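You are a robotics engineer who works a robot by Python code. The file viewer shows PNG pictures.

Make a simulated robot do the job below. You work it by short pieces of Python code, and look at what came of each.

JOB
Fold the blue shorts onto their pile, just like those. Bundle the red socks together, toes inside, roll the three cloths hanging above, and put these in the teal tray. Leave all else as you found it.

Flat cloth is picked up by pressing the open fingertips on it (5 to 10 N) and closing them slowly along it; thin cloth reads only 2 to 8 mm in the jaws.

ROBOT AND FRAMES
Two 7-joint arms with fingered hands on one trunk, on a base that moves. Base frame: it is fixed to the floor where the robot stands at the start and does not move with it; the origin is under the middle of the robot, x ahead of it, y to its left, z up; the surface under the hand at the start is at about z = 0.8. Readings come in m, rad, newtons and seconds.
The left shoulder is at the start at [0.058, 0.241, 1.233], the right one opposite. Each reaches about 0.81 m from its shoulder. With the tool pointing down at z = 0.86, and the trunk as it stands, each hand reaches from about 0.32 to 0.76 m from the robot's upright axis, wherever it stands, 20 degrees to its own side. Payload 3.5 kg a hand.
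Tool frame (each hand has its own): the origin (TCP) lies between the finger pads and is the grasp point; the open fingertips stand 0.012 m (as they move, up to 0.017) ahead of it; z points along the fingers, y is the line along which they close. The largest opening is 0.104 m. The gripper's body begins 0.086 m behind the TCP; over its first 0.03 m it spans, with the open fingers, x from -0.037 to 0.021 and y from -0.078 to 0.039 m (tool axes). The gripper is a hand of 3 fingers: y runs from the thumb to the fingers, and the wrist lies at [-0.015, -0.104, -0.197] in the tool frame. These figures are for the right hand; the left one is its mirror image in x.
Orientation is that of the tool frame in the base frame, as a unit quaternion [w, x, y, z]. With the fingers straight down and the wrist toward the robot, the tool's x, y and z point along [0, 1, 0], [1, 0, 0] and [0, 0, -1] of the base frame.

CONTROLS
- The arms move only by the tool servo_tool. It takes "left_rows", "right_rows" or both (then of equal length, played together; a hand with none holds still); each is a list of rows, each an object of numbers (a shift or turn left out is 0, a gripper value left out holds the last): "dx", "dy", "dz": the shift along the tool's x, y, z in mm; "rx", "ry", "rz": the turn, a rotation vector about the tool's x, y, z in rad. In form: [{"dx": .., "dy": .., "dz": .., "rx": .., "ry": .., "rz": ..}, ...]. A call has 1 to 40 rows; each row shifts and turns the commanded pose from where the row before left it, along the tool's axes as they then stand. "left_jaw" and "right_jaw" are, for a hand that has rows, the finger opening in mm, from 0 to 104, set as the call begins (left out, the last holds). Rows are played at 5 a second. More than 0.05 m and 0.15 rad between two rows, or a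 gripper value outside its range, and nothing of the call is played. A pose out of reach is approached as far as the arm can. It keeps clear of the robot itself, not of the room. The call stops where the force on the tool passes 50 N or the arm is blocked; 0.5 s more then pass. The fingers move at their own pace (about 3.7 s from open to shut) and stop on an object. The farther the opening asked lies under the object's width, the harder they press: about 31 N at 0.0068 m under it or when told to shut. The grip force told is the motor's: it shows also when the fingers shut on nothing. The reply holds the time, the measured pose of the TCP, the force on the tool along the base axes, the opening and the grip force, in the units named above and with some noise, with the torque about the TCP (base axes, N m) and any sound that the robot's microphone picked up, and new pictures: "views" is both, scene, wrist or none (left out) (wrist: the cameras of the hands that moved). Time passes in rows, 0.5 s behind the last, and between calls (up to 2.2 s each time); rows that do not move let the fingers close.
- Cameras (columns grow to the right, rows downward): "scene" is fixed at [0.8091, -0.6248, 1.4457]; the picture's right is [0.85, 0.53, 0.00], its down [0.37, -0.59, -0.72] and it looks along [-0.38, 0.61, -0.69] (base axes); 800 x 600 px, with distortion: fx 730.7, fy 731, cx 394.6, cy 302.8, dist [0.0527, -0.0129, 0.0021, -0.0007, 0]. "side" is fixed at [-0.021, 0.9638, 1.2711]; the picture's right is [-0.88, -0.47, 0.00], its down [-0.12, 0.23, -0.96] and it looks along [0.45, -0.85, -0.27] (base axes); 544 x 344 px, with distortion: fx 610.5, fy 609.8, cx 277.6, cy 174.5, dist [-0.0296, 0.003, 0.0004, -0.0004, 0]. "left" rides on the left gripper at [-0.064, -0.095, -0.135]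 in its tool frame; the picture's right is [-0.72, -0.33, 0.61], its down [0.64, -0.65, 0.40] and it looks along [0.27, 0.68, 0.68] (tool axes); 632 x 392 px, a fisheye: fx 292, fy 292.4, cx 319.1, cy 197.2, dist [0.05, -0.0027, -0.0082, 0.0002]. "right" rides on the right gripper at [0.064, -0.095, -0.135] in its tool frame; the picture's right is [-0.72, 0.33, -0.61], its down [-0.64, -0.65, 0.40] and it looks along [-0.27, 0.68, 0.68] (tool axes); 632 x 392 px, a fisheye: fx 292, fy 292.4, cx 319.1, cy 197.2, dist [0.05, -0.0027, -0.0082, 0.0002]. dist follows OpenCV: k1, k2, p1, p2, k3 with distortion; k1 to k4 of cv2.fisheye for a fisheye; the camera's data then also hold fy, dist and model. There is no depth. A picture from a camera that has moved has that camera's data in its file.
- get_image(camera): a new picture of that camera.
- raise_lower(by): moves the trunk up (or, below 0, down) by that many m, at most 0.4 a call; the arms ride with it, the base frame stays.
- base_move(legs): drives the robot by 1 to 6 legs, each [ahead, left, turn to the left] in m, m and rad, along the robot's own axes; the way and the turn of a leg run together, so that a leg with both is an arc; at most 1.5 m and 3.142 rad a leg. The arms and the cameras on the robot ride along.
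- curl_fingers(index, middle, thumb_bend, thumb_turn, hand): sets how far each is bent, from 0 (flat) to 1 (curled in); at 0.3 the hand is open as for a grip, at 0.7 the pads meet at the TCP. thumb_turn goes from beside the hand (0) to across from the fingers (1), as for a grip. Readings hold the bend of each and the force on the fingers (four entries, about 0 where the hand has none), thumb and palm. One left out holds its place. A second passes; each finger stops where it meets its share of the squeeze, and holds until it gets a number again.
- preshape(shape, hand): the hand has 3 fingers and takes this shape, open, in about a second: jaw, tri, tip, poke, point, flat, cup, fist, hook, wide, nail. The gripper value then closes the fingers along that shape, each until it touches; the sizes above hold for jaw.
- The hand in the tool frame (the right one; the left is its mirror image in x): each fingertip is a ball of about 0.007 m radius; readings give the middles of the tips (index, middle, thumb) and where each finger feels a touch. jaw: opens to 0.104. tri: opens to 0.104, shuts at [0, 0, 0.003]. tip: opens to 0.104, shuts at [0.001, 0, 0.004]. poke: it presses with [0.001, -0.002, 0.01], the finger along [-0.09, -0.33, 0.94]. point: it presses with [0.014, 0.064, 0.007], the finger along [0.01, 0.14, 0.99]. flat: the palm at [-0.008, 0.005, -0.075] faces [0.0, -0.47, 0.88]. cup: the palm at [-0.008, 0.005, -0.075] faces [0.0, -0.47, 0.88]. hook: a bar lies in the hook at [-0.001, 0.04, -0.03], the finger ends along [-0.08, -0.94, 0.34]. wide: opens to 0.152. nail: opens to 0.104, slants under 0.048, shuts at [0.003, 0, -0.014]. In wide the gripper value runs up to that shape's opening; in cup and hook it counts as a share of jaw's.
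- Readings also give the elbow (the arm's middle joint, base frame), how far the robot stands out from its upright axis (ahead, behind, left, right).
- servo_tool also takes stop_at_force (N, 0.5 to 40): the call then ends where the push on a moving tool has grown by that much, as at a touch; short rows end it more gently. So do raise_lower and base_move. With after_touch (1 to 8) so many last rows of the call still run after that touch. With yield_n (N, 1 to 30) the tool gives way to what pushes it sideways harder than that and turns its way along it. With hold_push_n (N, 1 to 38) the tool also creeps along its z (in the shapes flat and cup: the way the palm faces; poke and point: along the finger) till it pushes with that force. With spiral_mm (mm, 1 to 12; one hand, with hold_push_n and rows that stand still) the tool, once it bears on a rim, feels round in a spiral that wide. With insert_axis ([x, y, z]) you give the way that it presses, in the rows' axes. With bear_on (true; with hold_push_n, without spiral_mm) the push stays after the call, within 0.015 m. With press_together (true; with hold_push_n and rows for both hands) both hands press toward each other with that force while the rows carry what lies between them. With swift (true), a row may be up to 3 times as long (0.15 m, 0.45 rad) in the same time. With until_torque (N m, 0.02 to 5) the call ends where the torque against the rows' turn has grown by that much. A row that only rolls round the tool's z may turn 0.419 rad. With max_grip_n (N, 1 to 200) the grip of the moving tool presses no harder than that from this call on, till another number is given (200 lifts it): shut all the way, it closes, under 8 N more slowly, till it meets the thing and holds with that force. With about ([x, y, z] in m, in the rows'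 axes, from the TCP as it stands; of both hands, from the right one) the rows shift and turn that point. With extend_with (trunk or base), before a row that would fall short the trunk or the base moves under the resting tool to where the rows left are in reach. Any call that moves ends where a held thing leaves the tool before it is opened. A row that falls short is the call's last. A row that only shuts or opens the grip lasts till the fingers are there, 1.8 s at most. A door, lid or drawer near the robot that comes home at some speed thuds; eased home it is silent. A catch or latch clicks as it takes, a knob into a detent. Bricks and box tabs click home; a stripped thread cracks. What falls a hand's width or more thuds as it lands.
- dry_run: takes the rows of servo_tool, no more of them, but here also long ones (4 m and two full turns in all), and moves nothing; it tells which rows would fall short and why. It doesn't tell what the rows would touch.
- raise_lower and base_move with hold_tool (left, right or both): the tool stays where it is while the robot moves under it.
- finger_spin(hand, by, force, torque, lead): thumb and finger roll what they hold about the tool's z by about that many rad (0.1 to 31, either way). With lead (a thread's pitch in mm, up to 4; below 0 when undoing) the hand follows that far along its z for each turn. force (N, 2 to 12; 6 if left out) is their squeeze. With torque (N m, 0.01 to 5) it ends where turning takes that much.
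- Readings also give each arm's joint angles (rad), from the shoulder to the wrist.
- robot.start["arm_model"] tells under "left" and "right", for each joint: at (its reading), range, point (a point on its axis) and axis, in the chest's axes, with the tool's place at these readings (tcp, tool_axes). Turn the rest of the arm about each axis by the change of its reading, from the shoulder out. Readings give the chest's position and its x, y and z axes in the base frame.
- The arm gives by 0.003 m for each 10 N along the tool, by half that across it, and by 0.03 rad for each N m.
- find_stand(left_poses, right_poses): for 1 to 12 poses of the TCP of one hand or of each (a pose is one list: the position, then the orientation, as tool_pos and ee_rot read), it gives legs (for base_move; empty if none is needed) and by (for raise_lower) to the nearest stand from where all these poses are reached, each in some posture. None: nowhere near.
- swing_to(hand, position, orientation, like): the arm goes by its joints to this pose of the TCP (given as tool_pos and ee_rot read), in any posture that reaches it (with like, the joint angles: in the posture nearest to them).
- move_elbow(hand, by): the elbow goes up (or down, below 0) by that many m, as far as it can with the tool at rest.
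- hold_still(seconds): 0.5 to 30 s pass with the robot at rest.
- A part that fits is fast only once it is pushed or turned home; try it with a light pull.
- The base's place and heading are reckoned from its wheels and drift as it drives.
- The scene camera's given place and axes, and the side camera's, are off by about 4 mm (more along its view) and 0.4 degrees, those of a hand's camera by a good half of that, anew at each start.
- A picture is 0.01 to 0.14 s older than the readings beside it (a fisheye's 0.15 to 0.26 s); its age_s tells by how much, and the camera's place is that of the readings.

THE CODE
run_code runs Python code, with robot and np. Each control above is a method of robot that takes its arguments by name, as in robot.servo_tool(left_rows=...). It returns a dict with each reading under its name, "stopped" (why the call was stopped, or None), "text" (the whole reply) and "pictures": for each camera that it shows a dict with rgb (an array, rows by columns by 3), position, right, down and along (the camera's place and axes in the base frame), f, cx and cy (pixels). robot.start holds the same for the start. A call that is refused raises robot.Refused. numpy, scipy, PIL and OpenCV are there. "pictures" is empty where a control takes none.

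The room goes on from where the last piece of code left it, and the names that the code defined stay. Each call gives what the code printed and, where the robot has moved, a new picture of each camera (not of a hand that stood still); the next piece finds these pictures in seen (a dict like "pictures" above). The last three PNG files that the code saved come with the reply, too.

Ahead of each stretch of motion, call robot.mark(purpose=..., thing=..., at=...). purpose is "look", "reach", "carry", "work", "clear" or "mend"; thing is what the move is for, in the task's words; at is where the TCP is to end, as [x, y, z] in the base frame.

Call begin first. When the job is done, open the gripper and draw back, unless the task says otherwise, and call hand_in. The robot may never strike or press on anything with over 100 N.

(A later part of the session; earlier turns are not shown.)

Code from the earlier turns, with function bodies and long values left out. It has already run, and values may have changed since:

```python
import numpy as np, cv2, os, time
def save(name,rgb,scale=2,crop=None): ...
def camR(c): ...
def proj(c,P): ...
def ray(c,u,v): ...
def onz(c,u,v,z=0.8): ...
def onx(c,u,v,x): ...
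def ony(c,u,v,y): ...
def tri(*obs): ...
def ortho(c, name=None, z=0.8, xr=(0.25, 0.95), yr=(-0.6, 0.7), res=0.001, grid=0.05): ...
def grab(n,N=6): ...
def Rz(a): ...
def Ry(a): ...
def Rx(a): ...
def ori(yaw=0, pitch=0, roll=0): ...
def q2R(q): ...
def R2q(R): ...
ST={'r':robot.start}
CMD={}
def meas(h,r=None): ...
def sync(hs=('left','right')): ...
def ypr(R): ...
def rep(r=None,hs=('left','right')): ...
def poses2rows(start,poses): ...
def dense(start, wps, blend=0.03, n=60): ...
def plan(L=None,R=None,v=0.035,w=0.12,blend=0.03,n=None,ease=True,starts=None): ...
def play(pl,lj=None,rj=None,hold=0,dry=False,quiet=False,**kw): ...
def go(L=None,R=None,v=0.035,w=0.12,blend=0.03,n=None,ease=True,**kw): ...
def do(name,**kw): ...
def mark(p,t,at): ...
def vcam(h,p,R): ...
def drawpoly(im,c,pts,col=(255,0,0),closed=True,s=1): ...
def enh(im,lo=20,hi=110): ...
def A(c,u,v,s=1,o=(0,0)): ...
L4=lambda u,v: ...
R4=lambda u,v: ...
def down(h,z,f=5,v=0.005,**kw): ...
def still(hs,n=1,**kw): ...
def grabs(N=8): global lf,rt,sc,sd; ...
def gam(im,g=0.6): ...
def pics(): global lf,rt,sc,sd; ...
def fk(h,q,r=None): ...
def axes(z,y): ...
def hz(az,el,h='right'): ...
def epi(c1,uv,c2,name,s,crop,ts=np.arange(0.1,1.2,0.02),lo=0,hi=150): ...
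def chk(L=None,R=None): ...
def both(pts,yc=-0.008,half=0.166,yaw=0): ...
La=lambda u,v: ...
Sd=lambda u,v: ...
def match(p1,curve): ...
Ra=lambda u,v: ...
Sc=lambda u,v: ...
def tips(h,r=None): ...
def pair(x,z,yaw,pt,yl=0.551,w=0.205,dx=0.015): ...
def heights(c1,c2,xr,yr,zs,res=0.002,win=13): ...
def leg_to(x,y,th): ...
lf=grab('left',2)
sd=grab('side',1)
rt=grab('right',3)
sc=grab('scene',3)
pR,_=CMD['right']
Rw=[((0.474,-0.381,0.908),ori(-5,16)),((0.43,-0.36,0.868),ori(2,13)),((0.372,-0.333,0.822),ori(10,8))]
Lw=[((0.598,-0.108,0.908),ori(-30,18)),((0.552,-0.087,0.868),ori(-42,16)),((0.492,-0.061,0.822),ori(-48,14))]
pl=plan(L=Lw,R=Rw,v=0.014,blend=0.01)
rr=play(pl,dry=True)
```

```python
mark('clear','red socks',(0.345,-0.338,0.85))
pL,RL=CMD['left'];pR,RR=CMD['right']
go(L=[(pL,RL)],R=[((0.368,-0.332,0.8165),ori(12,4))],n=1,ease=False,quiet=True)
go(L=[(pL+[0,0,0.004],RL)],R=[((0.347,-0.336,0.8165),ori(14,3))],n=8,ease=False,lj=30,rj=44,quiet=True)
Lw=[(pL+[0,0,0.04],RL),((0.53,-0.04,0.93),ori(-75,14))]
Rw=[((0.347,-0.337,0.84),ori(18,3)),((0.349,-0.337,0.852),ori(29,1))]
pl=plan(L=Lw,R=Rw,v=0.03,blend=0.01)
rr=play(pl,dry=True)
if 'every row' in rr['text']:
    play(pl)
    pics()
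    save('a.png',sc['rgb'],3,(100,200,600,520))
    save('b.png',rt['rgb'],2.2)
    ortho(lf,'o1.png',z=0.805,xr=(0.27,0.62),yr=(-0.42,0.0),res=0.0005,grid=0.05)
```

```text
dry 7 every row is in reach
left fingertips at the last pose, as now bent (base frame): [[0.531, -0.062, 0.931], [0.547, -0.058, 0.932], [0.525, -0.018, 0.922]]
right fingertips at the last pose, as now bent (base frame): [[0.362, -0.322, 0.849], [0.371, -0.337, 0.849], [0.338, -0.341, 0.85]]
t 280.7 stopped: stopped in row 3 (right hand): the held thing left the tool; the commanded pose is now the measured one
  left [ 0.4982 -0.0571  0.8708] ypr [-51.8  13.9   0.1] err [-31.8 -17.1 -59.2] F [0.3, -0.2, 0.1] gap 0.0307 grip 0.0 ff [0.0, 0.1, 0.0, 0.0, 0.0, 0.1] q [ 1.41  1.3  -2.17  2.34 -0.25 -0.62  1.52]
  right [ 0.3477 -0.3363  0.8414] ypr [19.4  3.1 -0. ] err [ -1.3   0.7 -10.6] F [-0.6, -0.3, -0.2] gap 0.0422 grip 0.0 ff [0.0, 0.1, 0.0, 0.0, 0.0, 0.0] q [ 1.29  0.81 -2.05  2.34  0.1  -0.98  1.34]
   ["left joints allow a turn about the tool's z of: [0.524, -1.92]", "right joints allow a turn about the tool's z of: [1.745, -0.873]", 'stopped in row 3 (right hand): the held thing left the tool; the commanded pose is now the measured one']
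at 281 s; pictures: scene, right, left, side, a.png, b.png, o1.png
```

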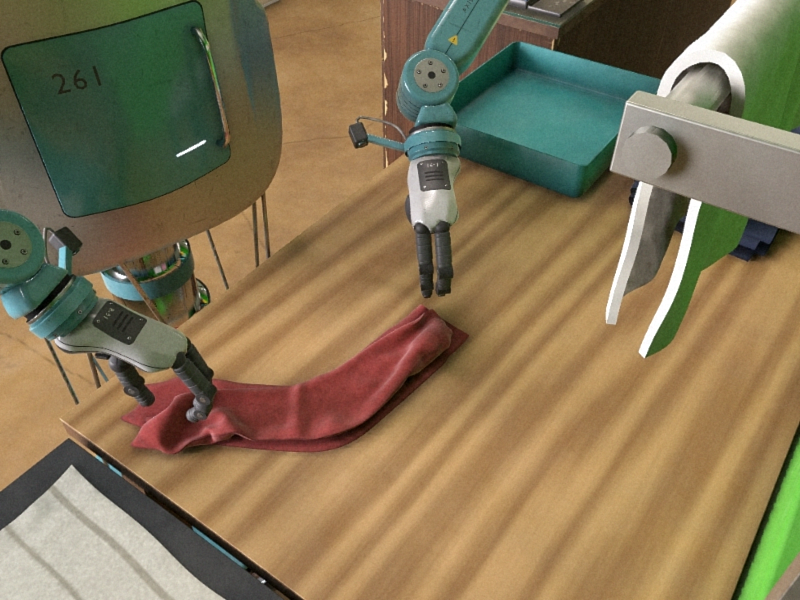

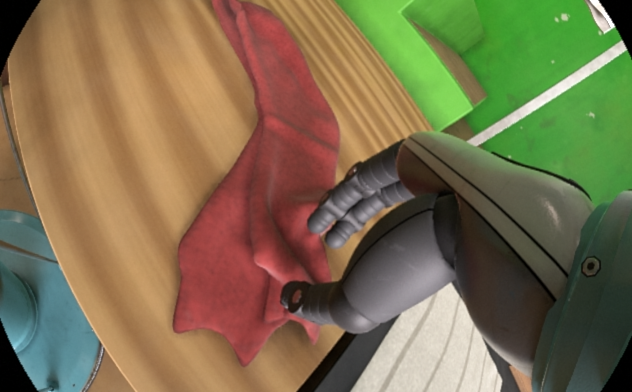

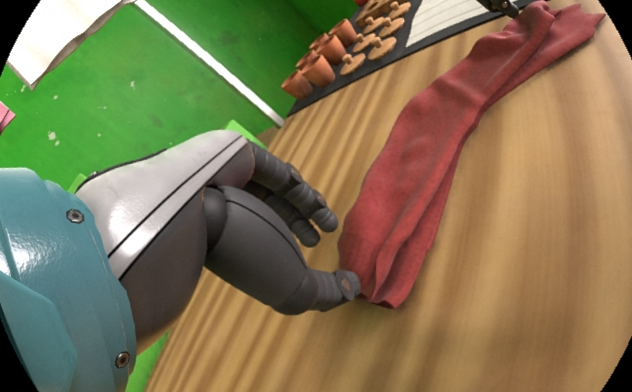

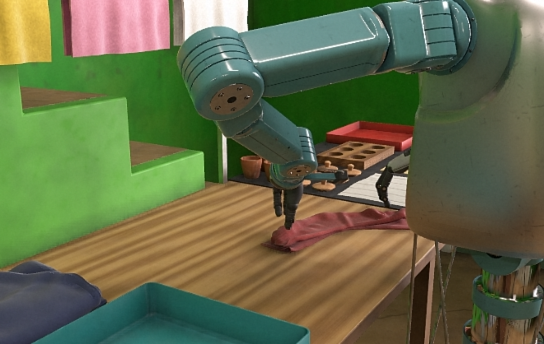

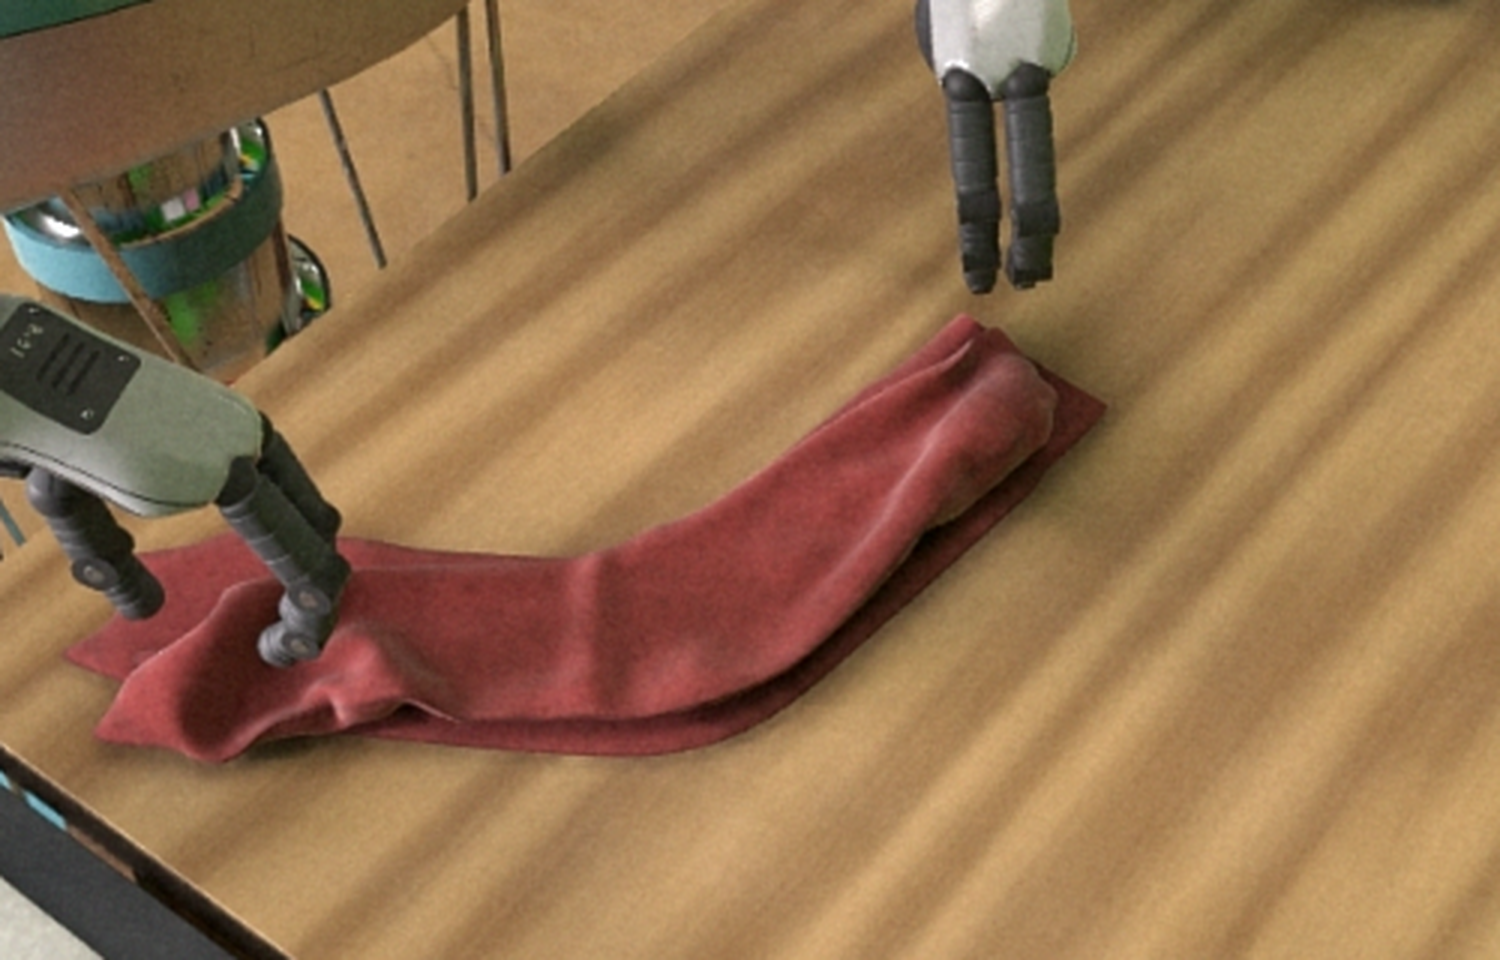

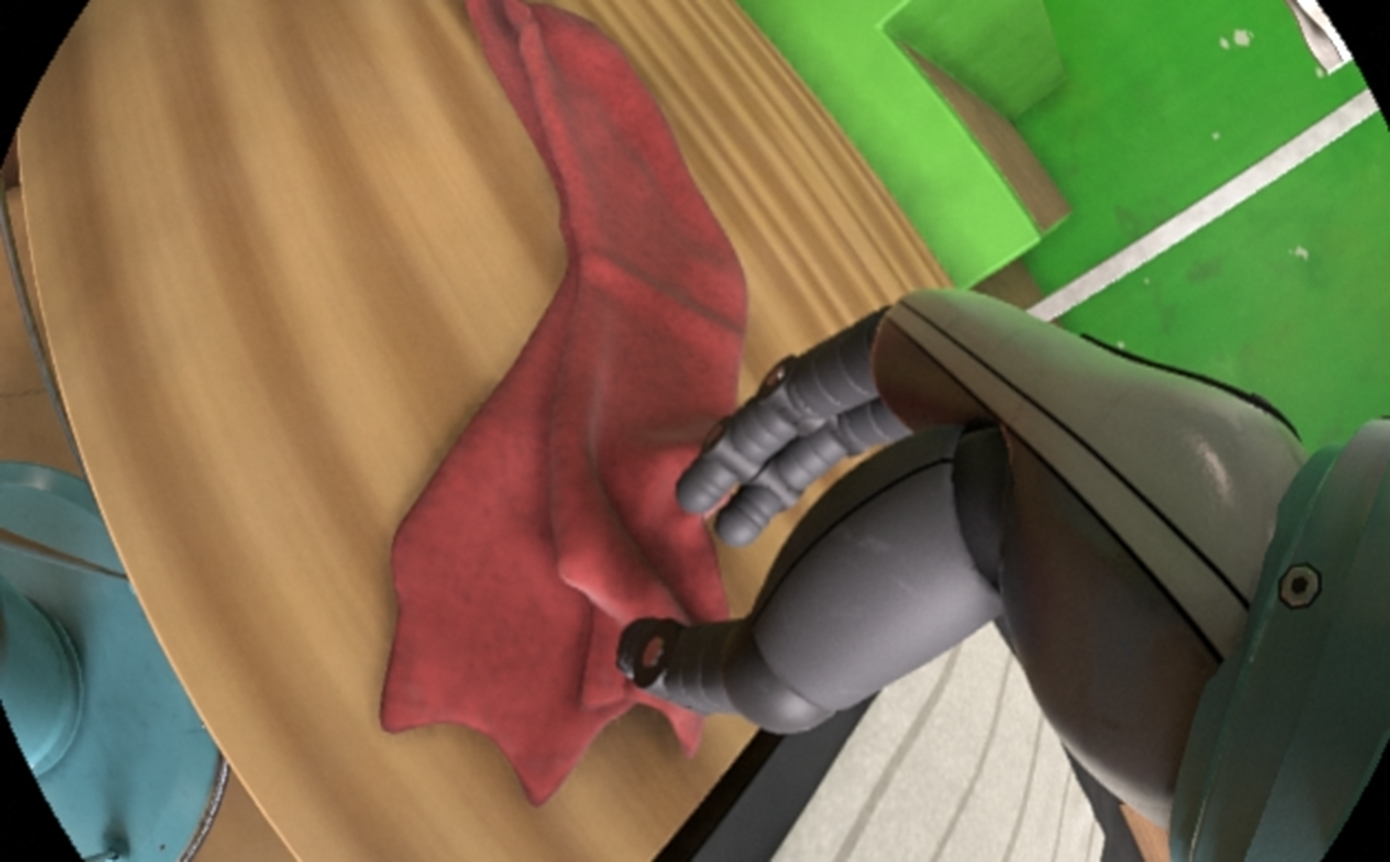

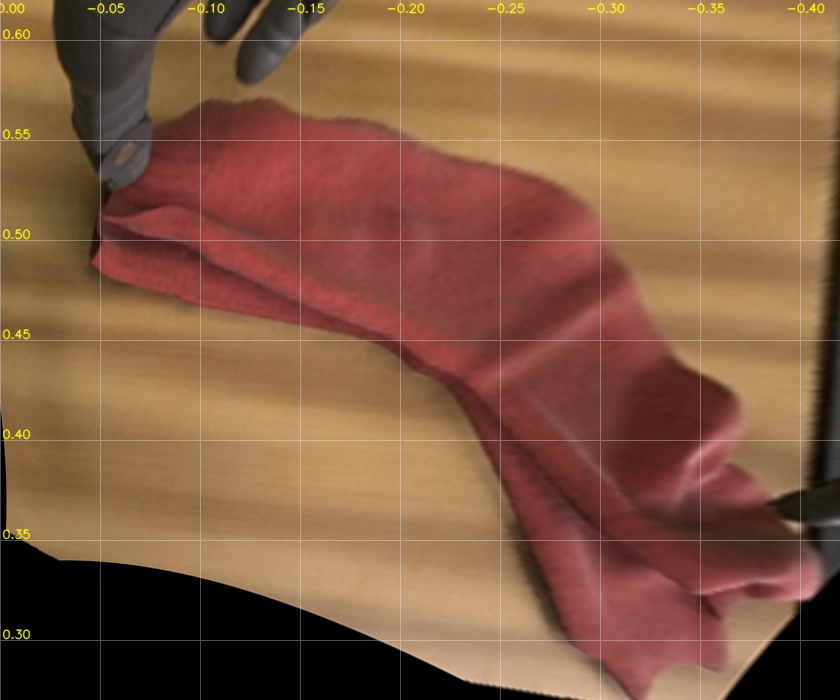

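```python
rt=grab('right',3);sc=grab('scene',3)
ortho(rt,'o1.png',z=0.806,xr=(0.25,0.56),yr=(-0.43,-0.15),res=0.0003,grid=0.02)
ortho(sc,'o2.png',z=0.806,xr=(0.25,0.6),yr=(-0.43,0.0),res=0.0004,grid=0.05)
```

```text
at 281 s; pictures: o1.png, o2.png
```

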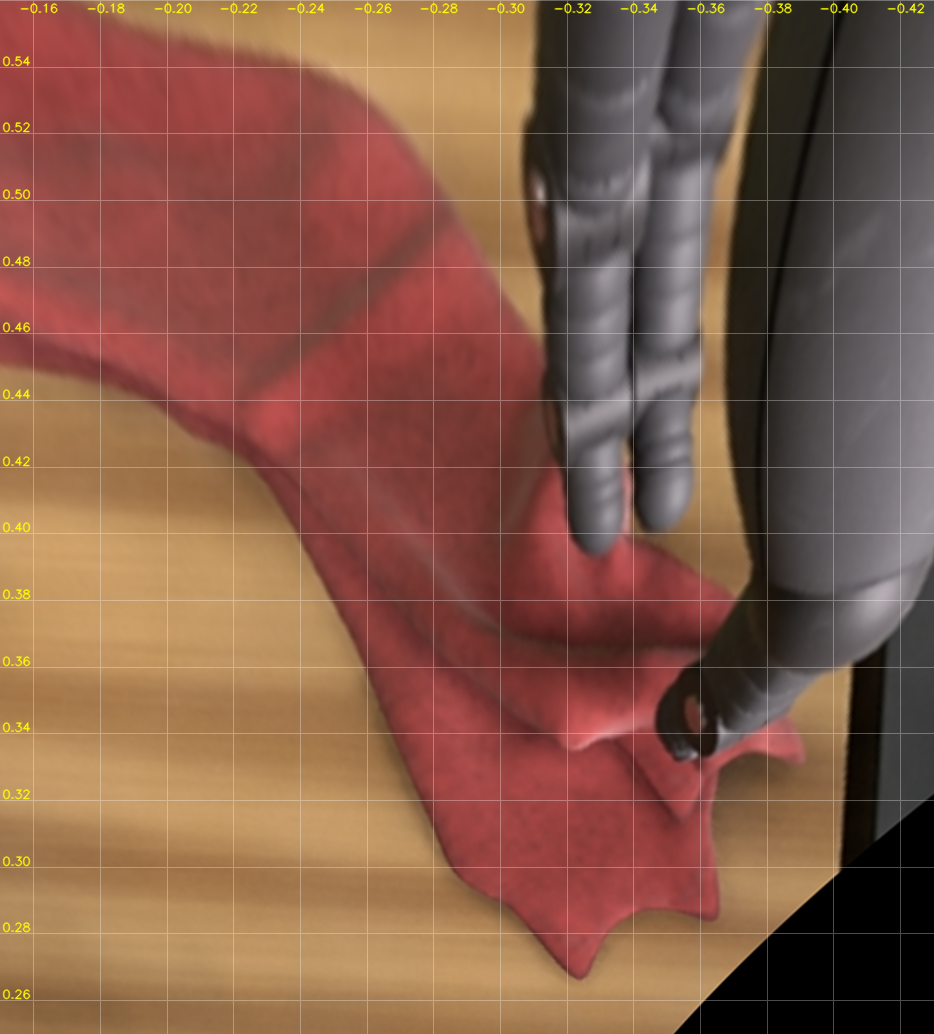

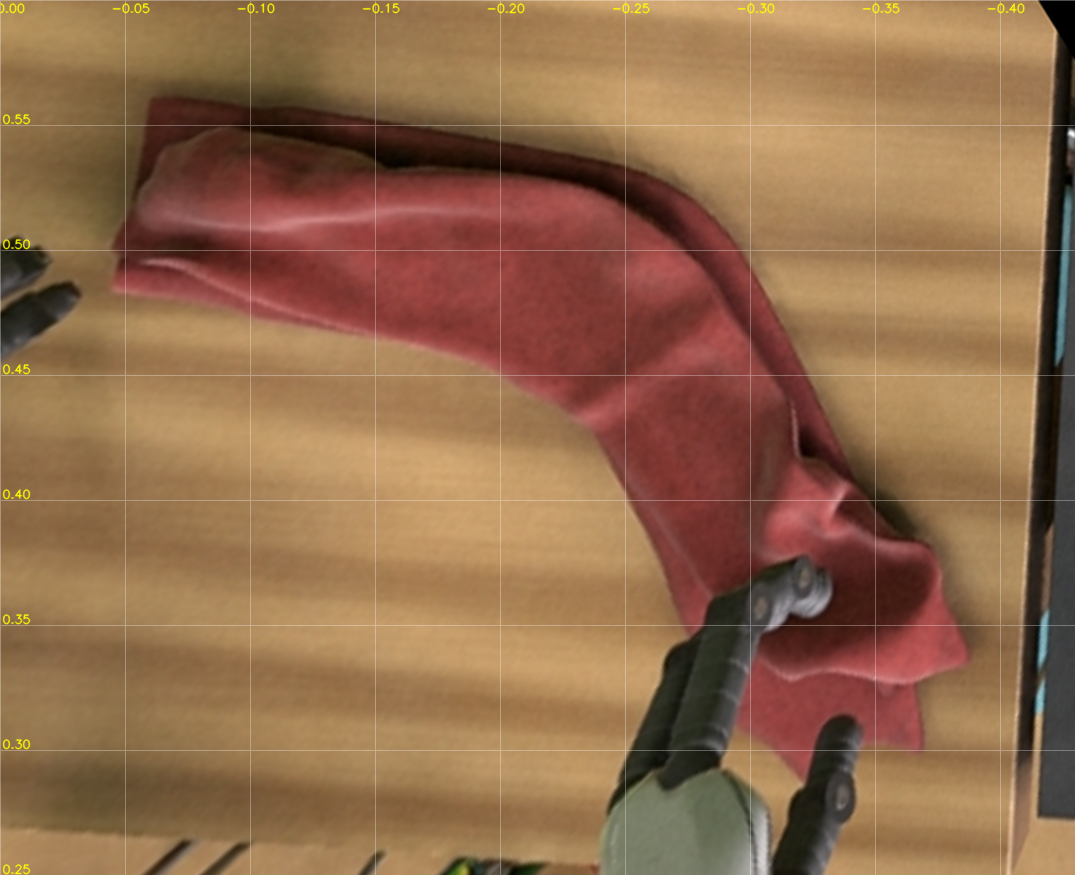

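```python
sync()
RR=ori(22,0)
pl=plan(R=[((0.333,-0.329,0.835),RR),((0.331,-0.328,0.8155),RR)],L=[((0.53,-0.02,0.93),ori(-70,14))],v=0.014,blend=0.005,n=5)
rr=play(pl,dry=True)
if 'every row' in rr['text']:
    mark('reach','red socks',(0.331,-0.328,0.814))
    play(pl)
    still('right',3,hold_push_n=8)
    print(tips('right').round(4),ST['r']['right_finger forces'])
    still('right',9,rj=0,hold_push_n=8)
    print(ST['r']['right_fingertips'])
    pics()
    save('a.png',sc['rgb'],4,(80,280,400,520))
    save('b.png',rt['rgb'],2.2)
    save('c.png',lf['rgb'],5,(380,0,632,200))
```

```text
dry 5 every row is in reach
left fingertips at the last pose, as now bent (base frame): [[0.532, -0.043, 0.932], [0.548, -0.037, 0.932], [0.523, 0.0, 0.922]]
right fingertips at the last pose, as now bent (base frame): [[0.356, -0.312, 0.811], [0.362, -0.327, 0.812], [0.304, -0.339, 0.813]]
t 282.3 stopped: None
  left [ 0.5297 -0.0197  0.9305] ypr [-69.9  14.2   0.2] err [-0.3  0.3  0.5] F [0.9, -0.3, -0.8] gap 0.0307 grip 0.1 ff [0.0, 0.0, 0.1, 0.0, 0.0, 0.0] q [ 1.97  1.52 -2.41  2.22  1.49 -0.25 -0.31]
  right [ 0.3311 -0.3275  0.8154] ypr [22.2 -0.1 -0.2] err [ 0.1  0.5 -0.1] F [-0.1, -0.4, 1.3] gap 0.0448 grip 0.0 ff [0.0, 0.0, 0.0, 0.0, 0.0, 0.0] q [ 1.25  0.77 -2.08  2.29  0.1  -0.98  1.31]
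   ["left joints allow a turn about the tool's z of: [0.0, 0.0]", "right joints allow a turn about the tool's z of: [1.222, -0.873]"]
t 283.4 stopped: None
  right [ 0.3315 -0.3275  0.8145] ypr [22.1  0.4 -0.2] err [ 0.5  0.5 -1. ] F [-0.6, -1.2, 6.9] gap 0.0422 grip 0.0 ff [0.0, 0.0, 0.0, 0.1, 0.0, 0.0] q [ 1.24  0.77 -2.08  2.29  0.09 -0.97  1.31]
   ["right joints allow a turn about the tool's z of: [1.222, -0.873]"]
[[ 0.3555 -0.3117  0.811 ]
 [ 0.3618 -0.3274  0.8115]
 [ 0.3035 -0.3391  0.812 ]] [0.0, 0.0, 0.0, 0.1, 0.0, 0.0]
t 287.5 stopped: None
  right [ 0.3321 -0.3269  0.8143] ypr [22.2  0.1 -0.2] err [ 0.6  0.6 -0.2] F [0.6, -1.2, 8.9] gap 0.0 grip 31.3 ff [0.0, 0.0, 0.0, 0.0, 0.0, 0.0] q [ 1.24  0.76 -2.07  2.29  0.1  -0.97  1.31]
   ["right joints allow a turn about the tool's z of: [1.222, -0.873]"]
[[0.0074, 0.0055, 0.0033], [-0.0107, 0.0036, 0.0036], [0.0006, -0.0077, 0.0029]]
at 288 s; pictures: scene, right, left, side, a.png, b.png, c.png
```

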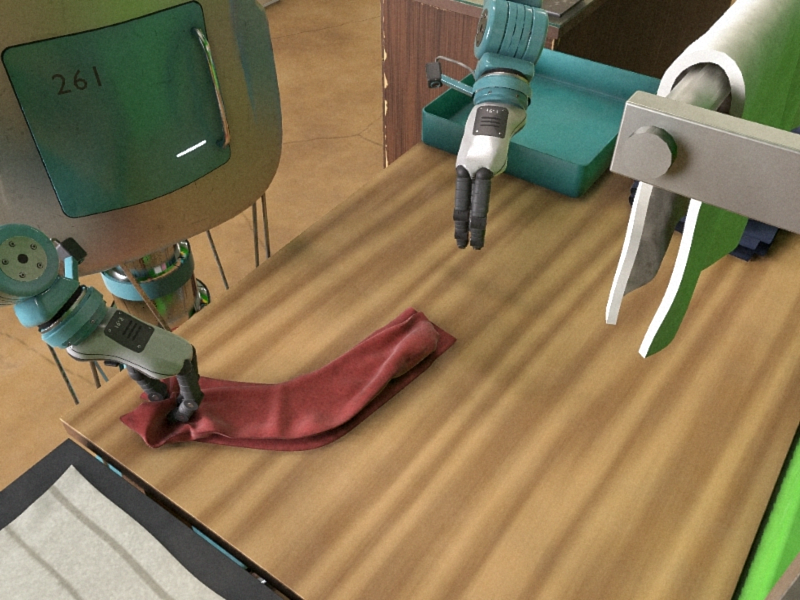

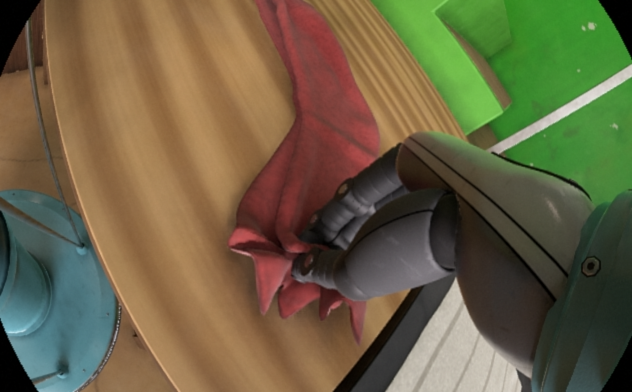

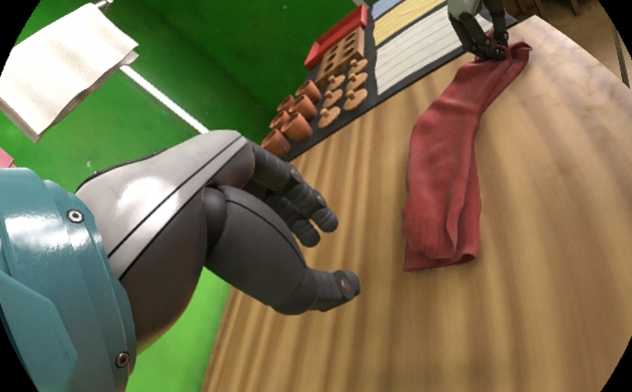

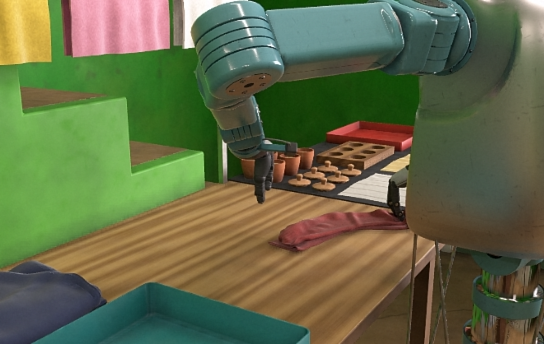

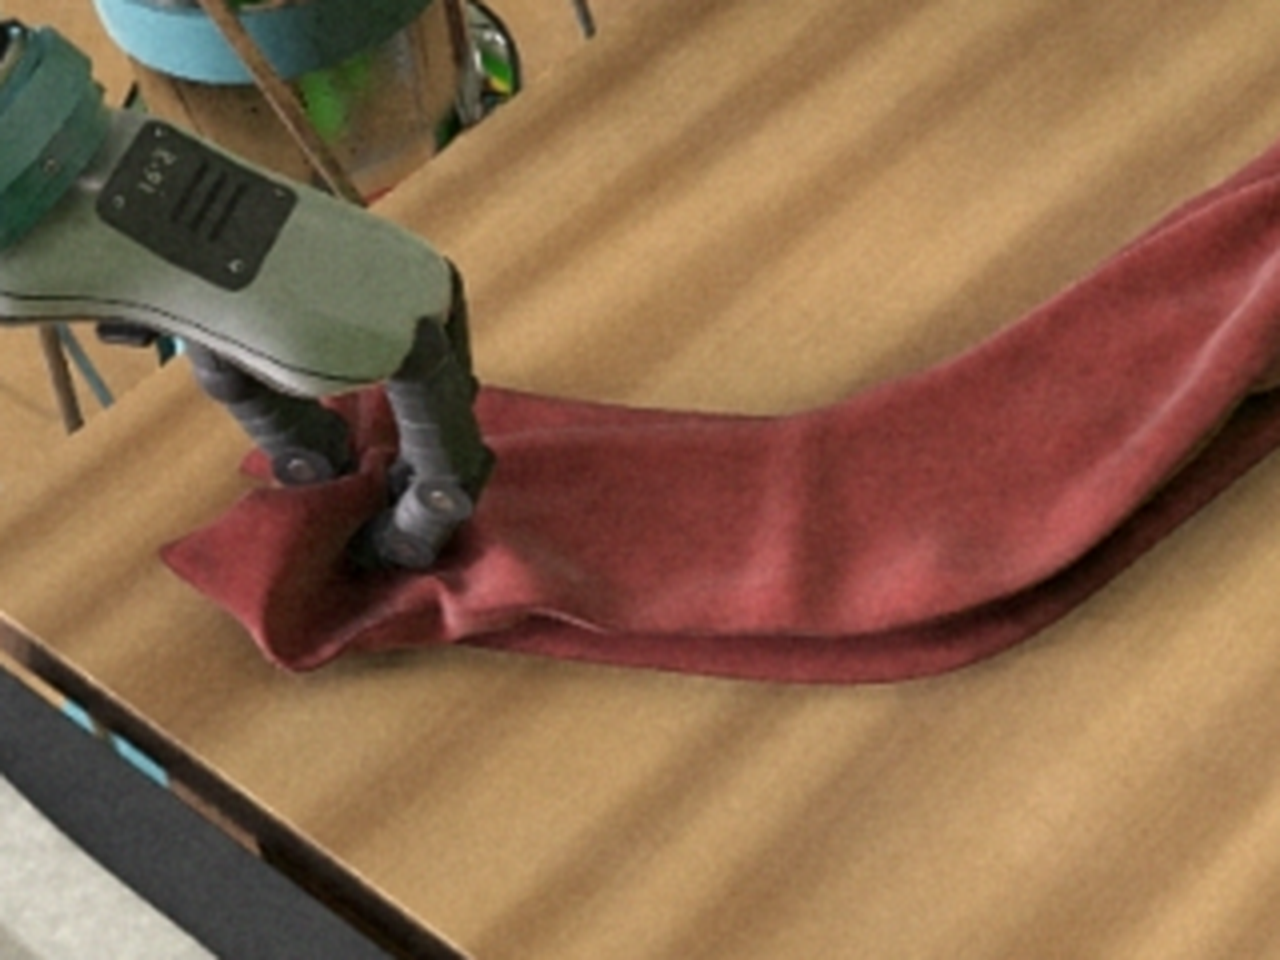

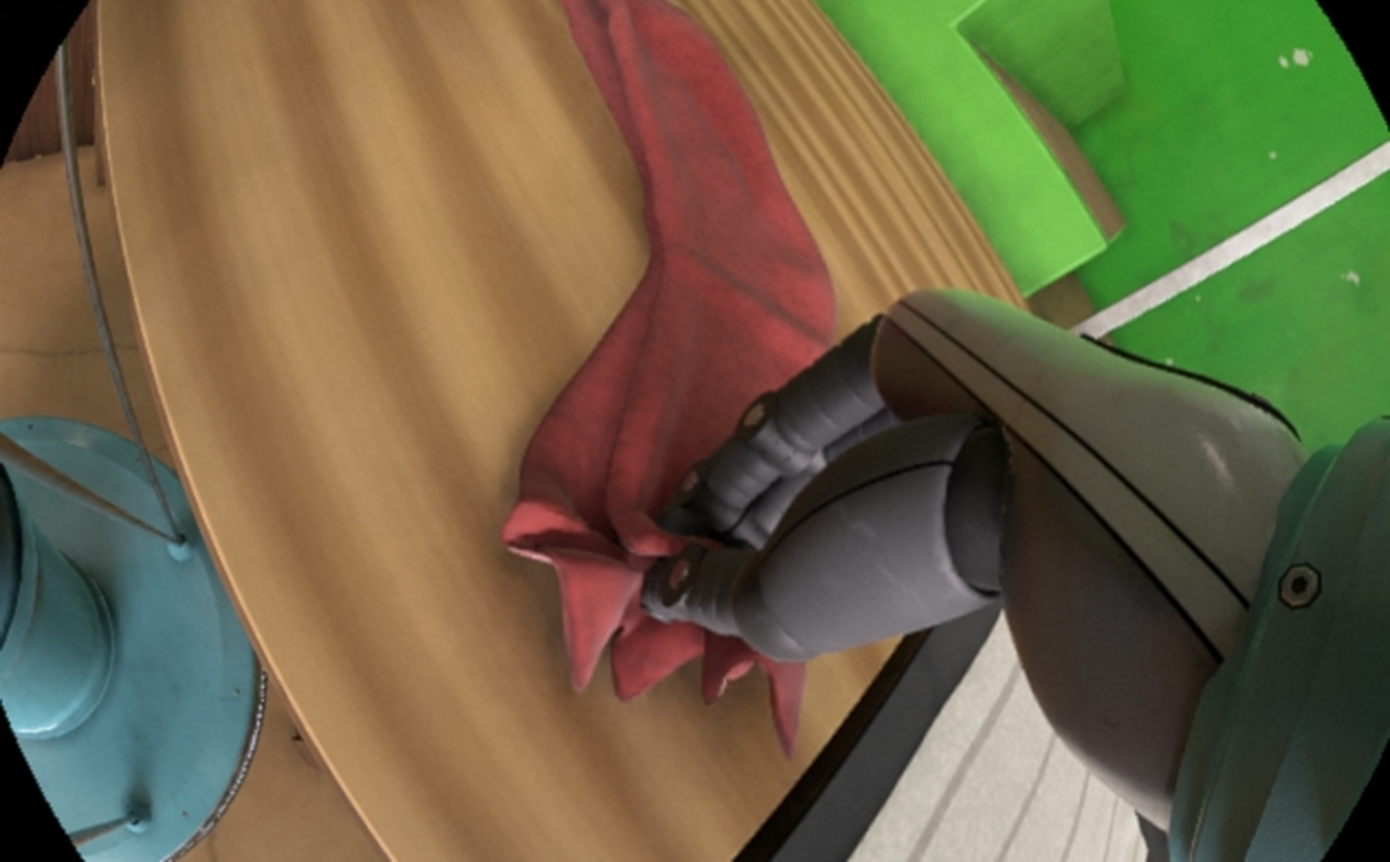

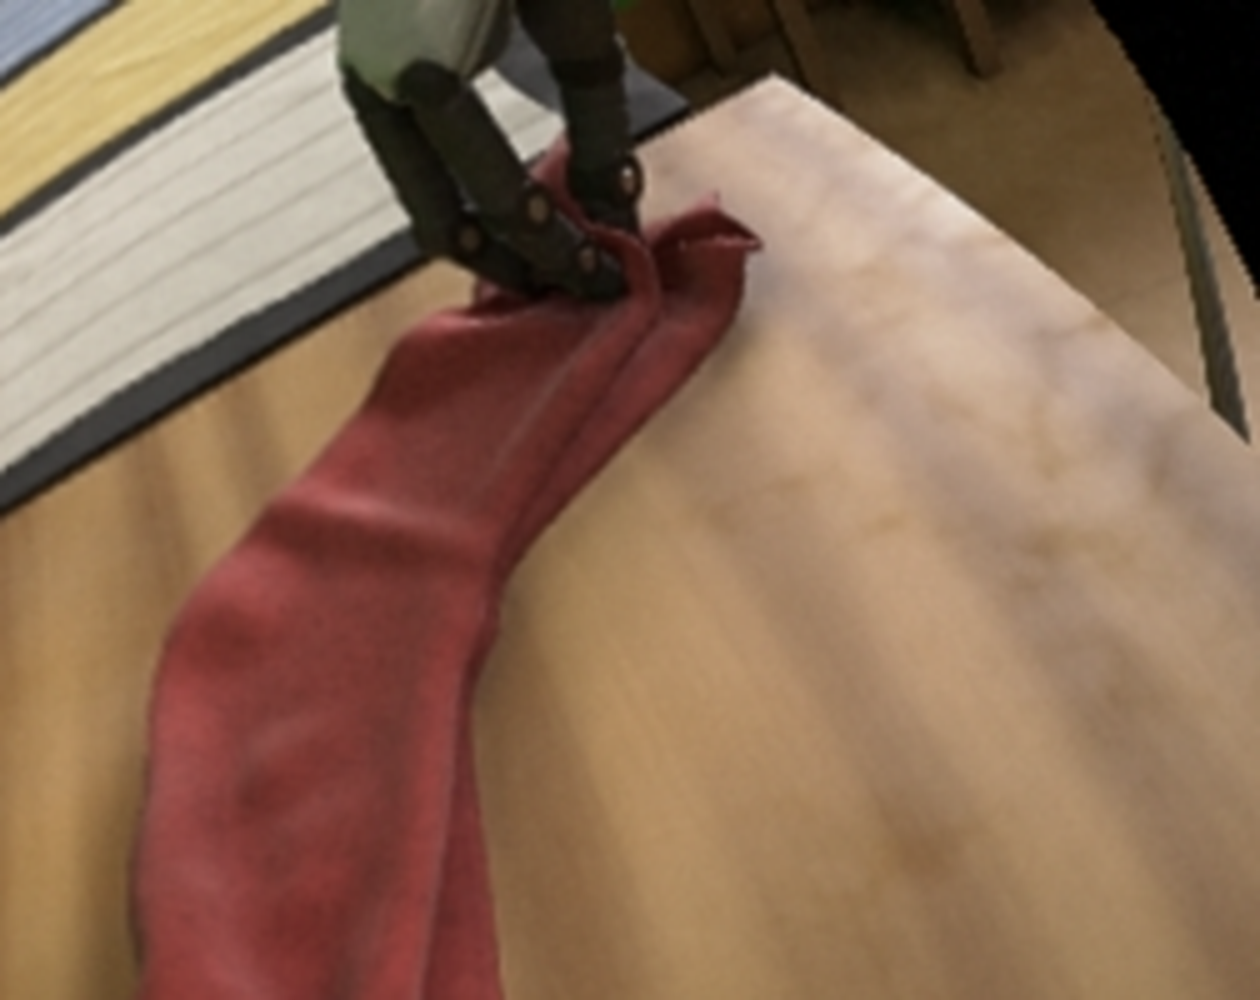

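```python
def hd(a): return np.array([np.cos(np.radians(a)),np.sin(np.radians(a)),0.])
p0=np.array([0.332,-0.327,0.0]);u=hd(29)
Rw=[(p0+0.012*u+[0,0,0.838],ori(24,-8)),(p0+0.038*u+[0,0,0.86],ori(27,-25)),(p0+0.072*u+[0,0,0.834],ori(29,-45))]
pl=plan(R=Rw,v=0.012,w=0.1,blend=0.012)
rr=play(pl,dry=True)
if 'every row' in rr['text']:
    mark('work','red socks',Rw[-1][0])
    play(pl)
    sync(('right',))
    pics()
    save('a.png',sc['rgb'],4,(80,280,400,520))
    save('b.png',rt['rgb'],2.2)
    save('c.png',lf['rgb'],5,(380,0,632,200))
```

```text
dry 10 every row is in reach
right fingertips at the last pose, as now bent (base frame): [[0.392, -0.287, 0.823], [0.399, -0.303, 0.825], [0.387, -0.296, 0.833]]
t 291.5 stopped: None
  right [ 0.3942 -0.2936  0.8307] ypr [ 28.8 -45.4   0.2] err [-0.8 -1.5 -3.3] F [-1.8, -1.0, 1.4] gap 0.0 grip 31.0 ff [0.0, 0.0, 0.0, 0.0, 0.0, 0.0] q [ 1.51  0.09 -2.01  1.49  1.52 -1.23  0.57]
   ["right joints allow a turn about the tool's z of: [1.571, -1.222]"]
at 292 s; pictures: scene, right, side, a.png, b.png, c.png
```

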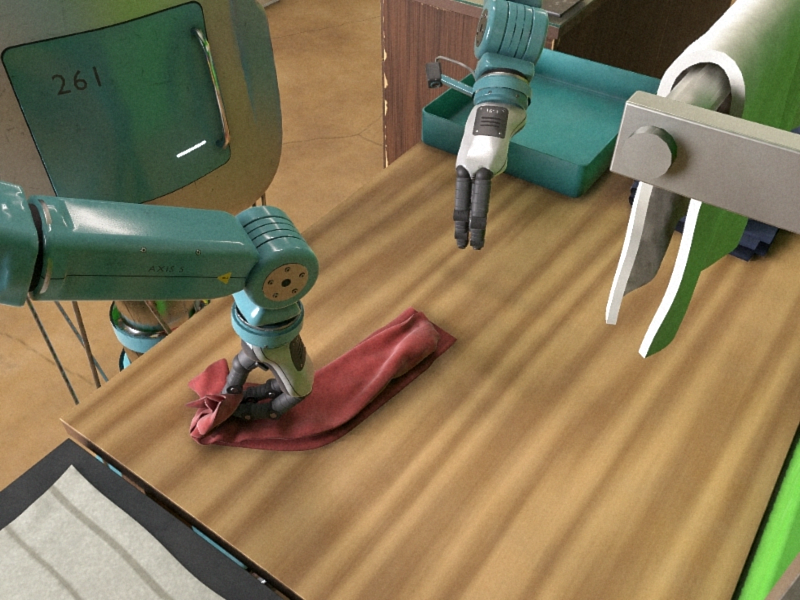

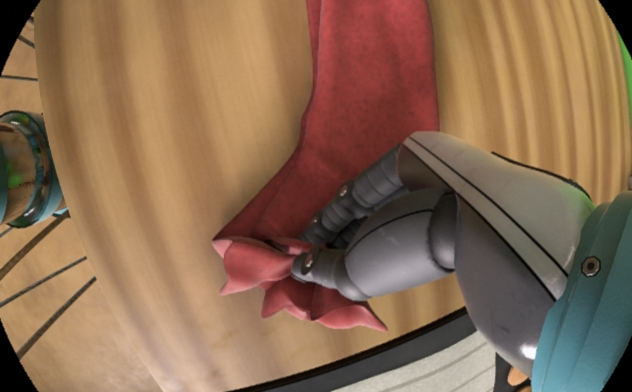

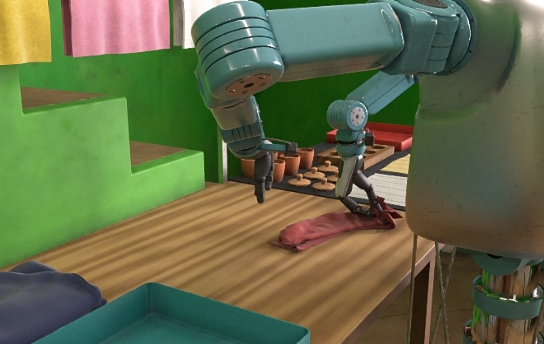

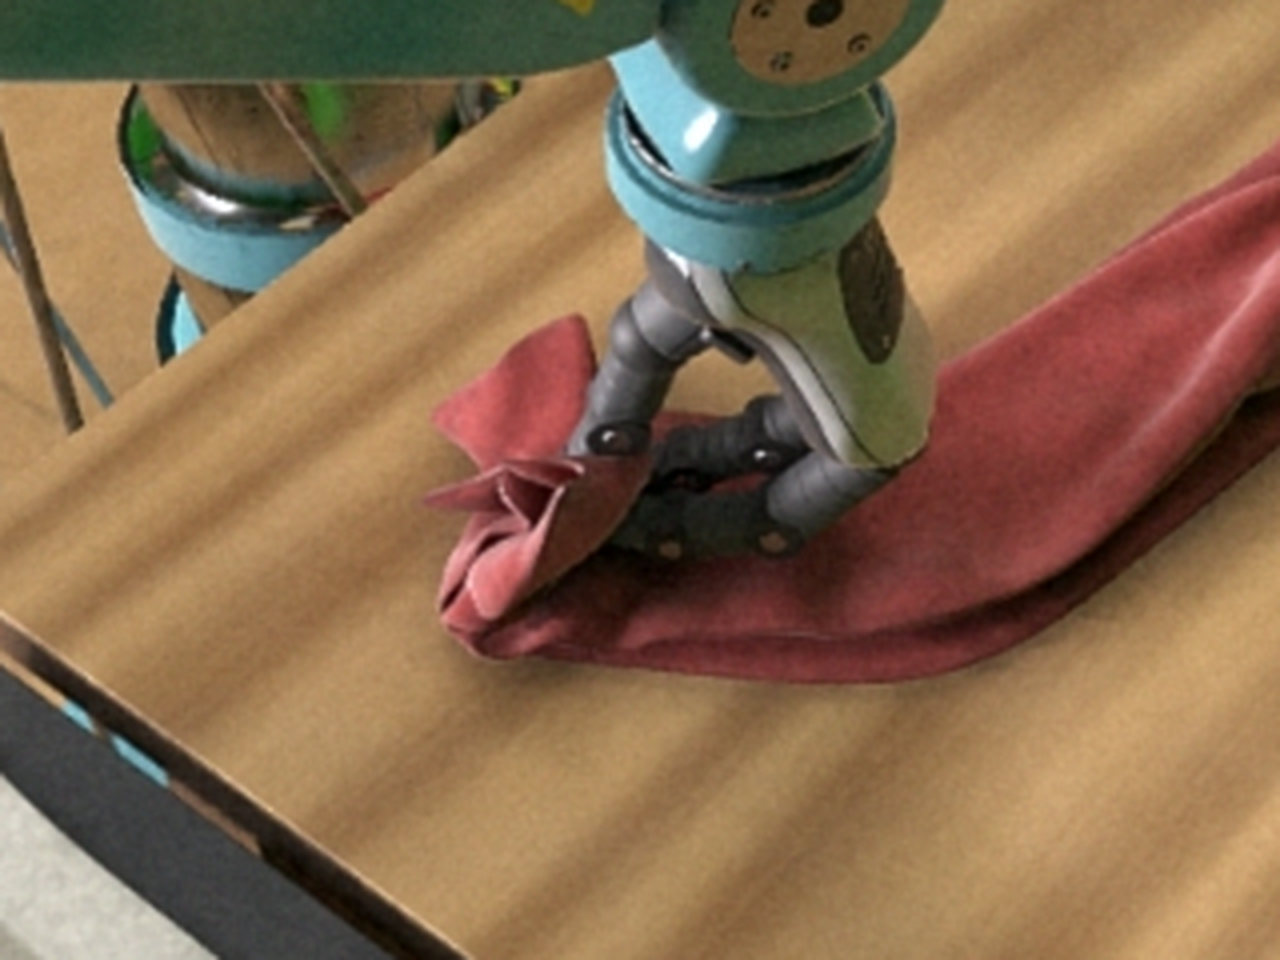

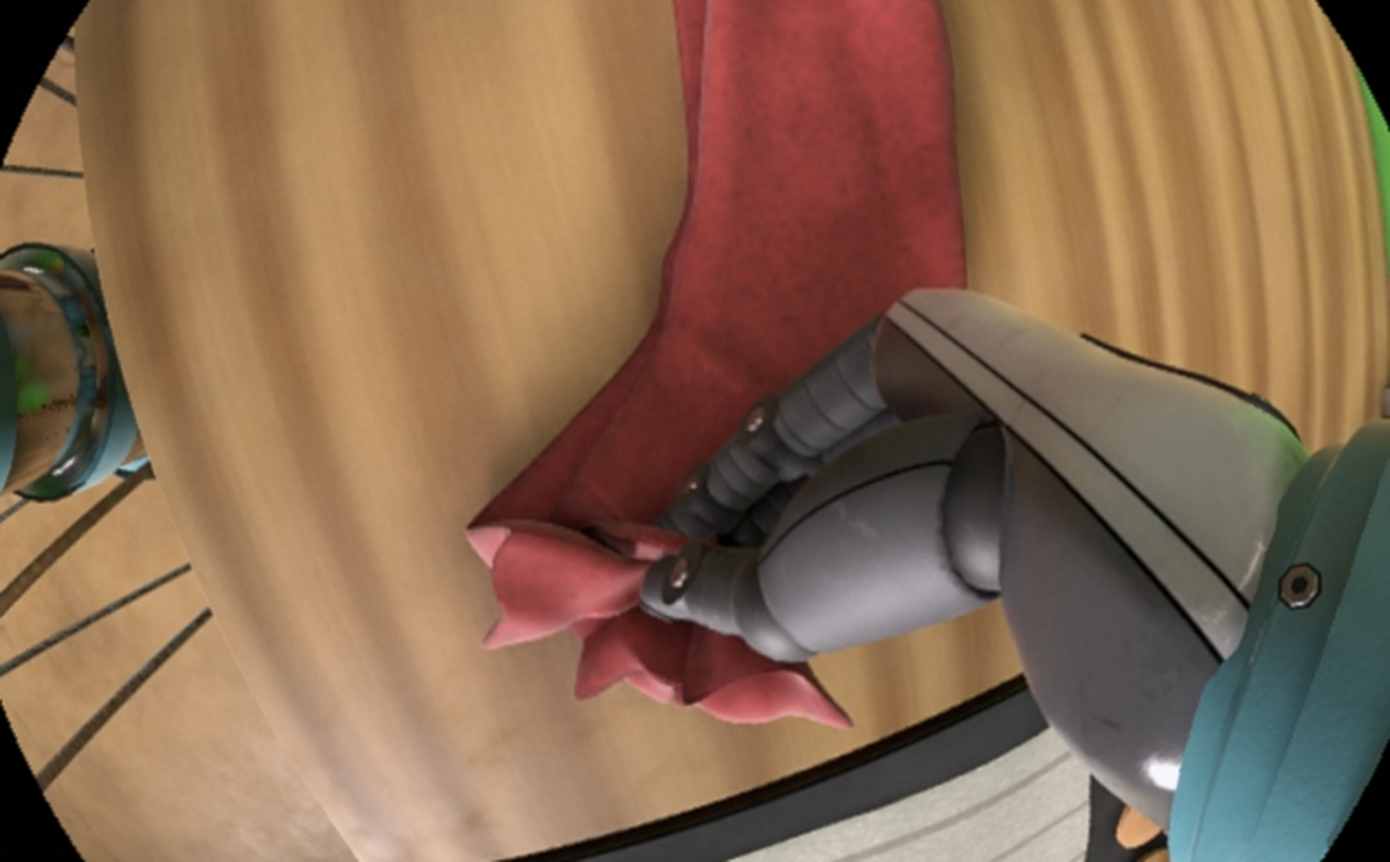

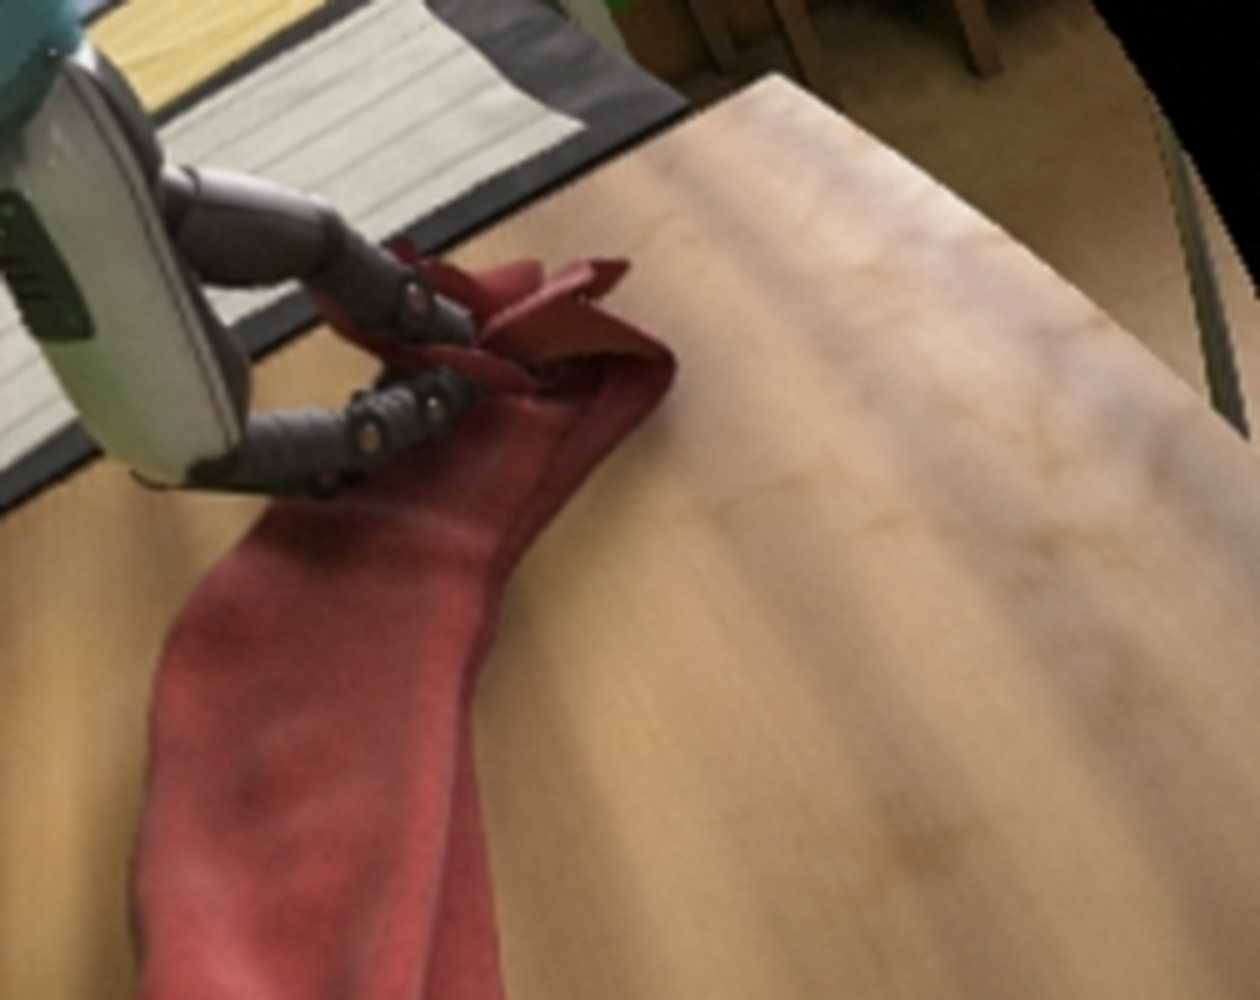

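```python
def at_tip(T,R,gap,which='thumb'):
    # TCP pose that puts the thumb tip (or the mean of the two fingertips) at T, for a jaw opening gap (m)
    y=(gap/2+0.0075)*(-1 if which=='thumb' else 1)
    return (np.array(T,float)-R@np.array([0,y,0.0035]),R)
T0=tips('right')[2];print(T0)
N=8;rows=[]
for i in range(1,N+1):
    f=i/N;g=min(0.044,0.028*0.2*i)
    rows.append(at_tip(T0+f*(0.006*u+[0,0,0.822-T0[2]]),ori(29,-45+45*f),g))
print([ (r[0]+r[1]@np.array([0,min(0.044,0.0056*(i+1))/2+0.0075,0.0035])).round(3)[2] for i,r in enumerate(rows)])
rr=play({'right':rows},dry=True)
if 'every row' in rr['text']:
    play({'right':rows},rj=44)
    pics()
    save('a.png',sc['rgb'],4,(80,280,400,520))
    save('b.png',rt['rgb'],2.2)
    save('c.png',lf['rgb'],5,(380,0,632,200))
```

```text
[ 0.3874 -0.2967  0.8341]
[np.float64(0.82), np.float64(0.817), np.float64(0.815), np.float64(0.814), np.float64(0.814), np.float64(0.816), np.float64(0.818), np.float64(0.822)]
dry 8 every row is in reach
right fingertips at the last pose, as now bent (base frame): [[0.421, -0.271, 0.821], [0.426, -0.288, 0.823], [0.412, -0.282, 0.822]]
t 293.6 stopped: None
  right [ 0.4179 -0.2793  0.8263] ypr [28.9  0.4  0.1] err [-0.5  0.2  0.8] F [0.0, -0.2, 0.2] gap 0.0437 grip 0.0 ff [0.1, 0.0, 0.1, 0.1, 0.0, 0.0] q [ 1.35  0.51 -1.99  2.03  0.4  -0.84  1.15]
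   ["right joints allow a turn about the tool's z of: [2.269, -0.698]"]
at 294 s; pictures: scene, right, side, a.png, b.png, c.png
```

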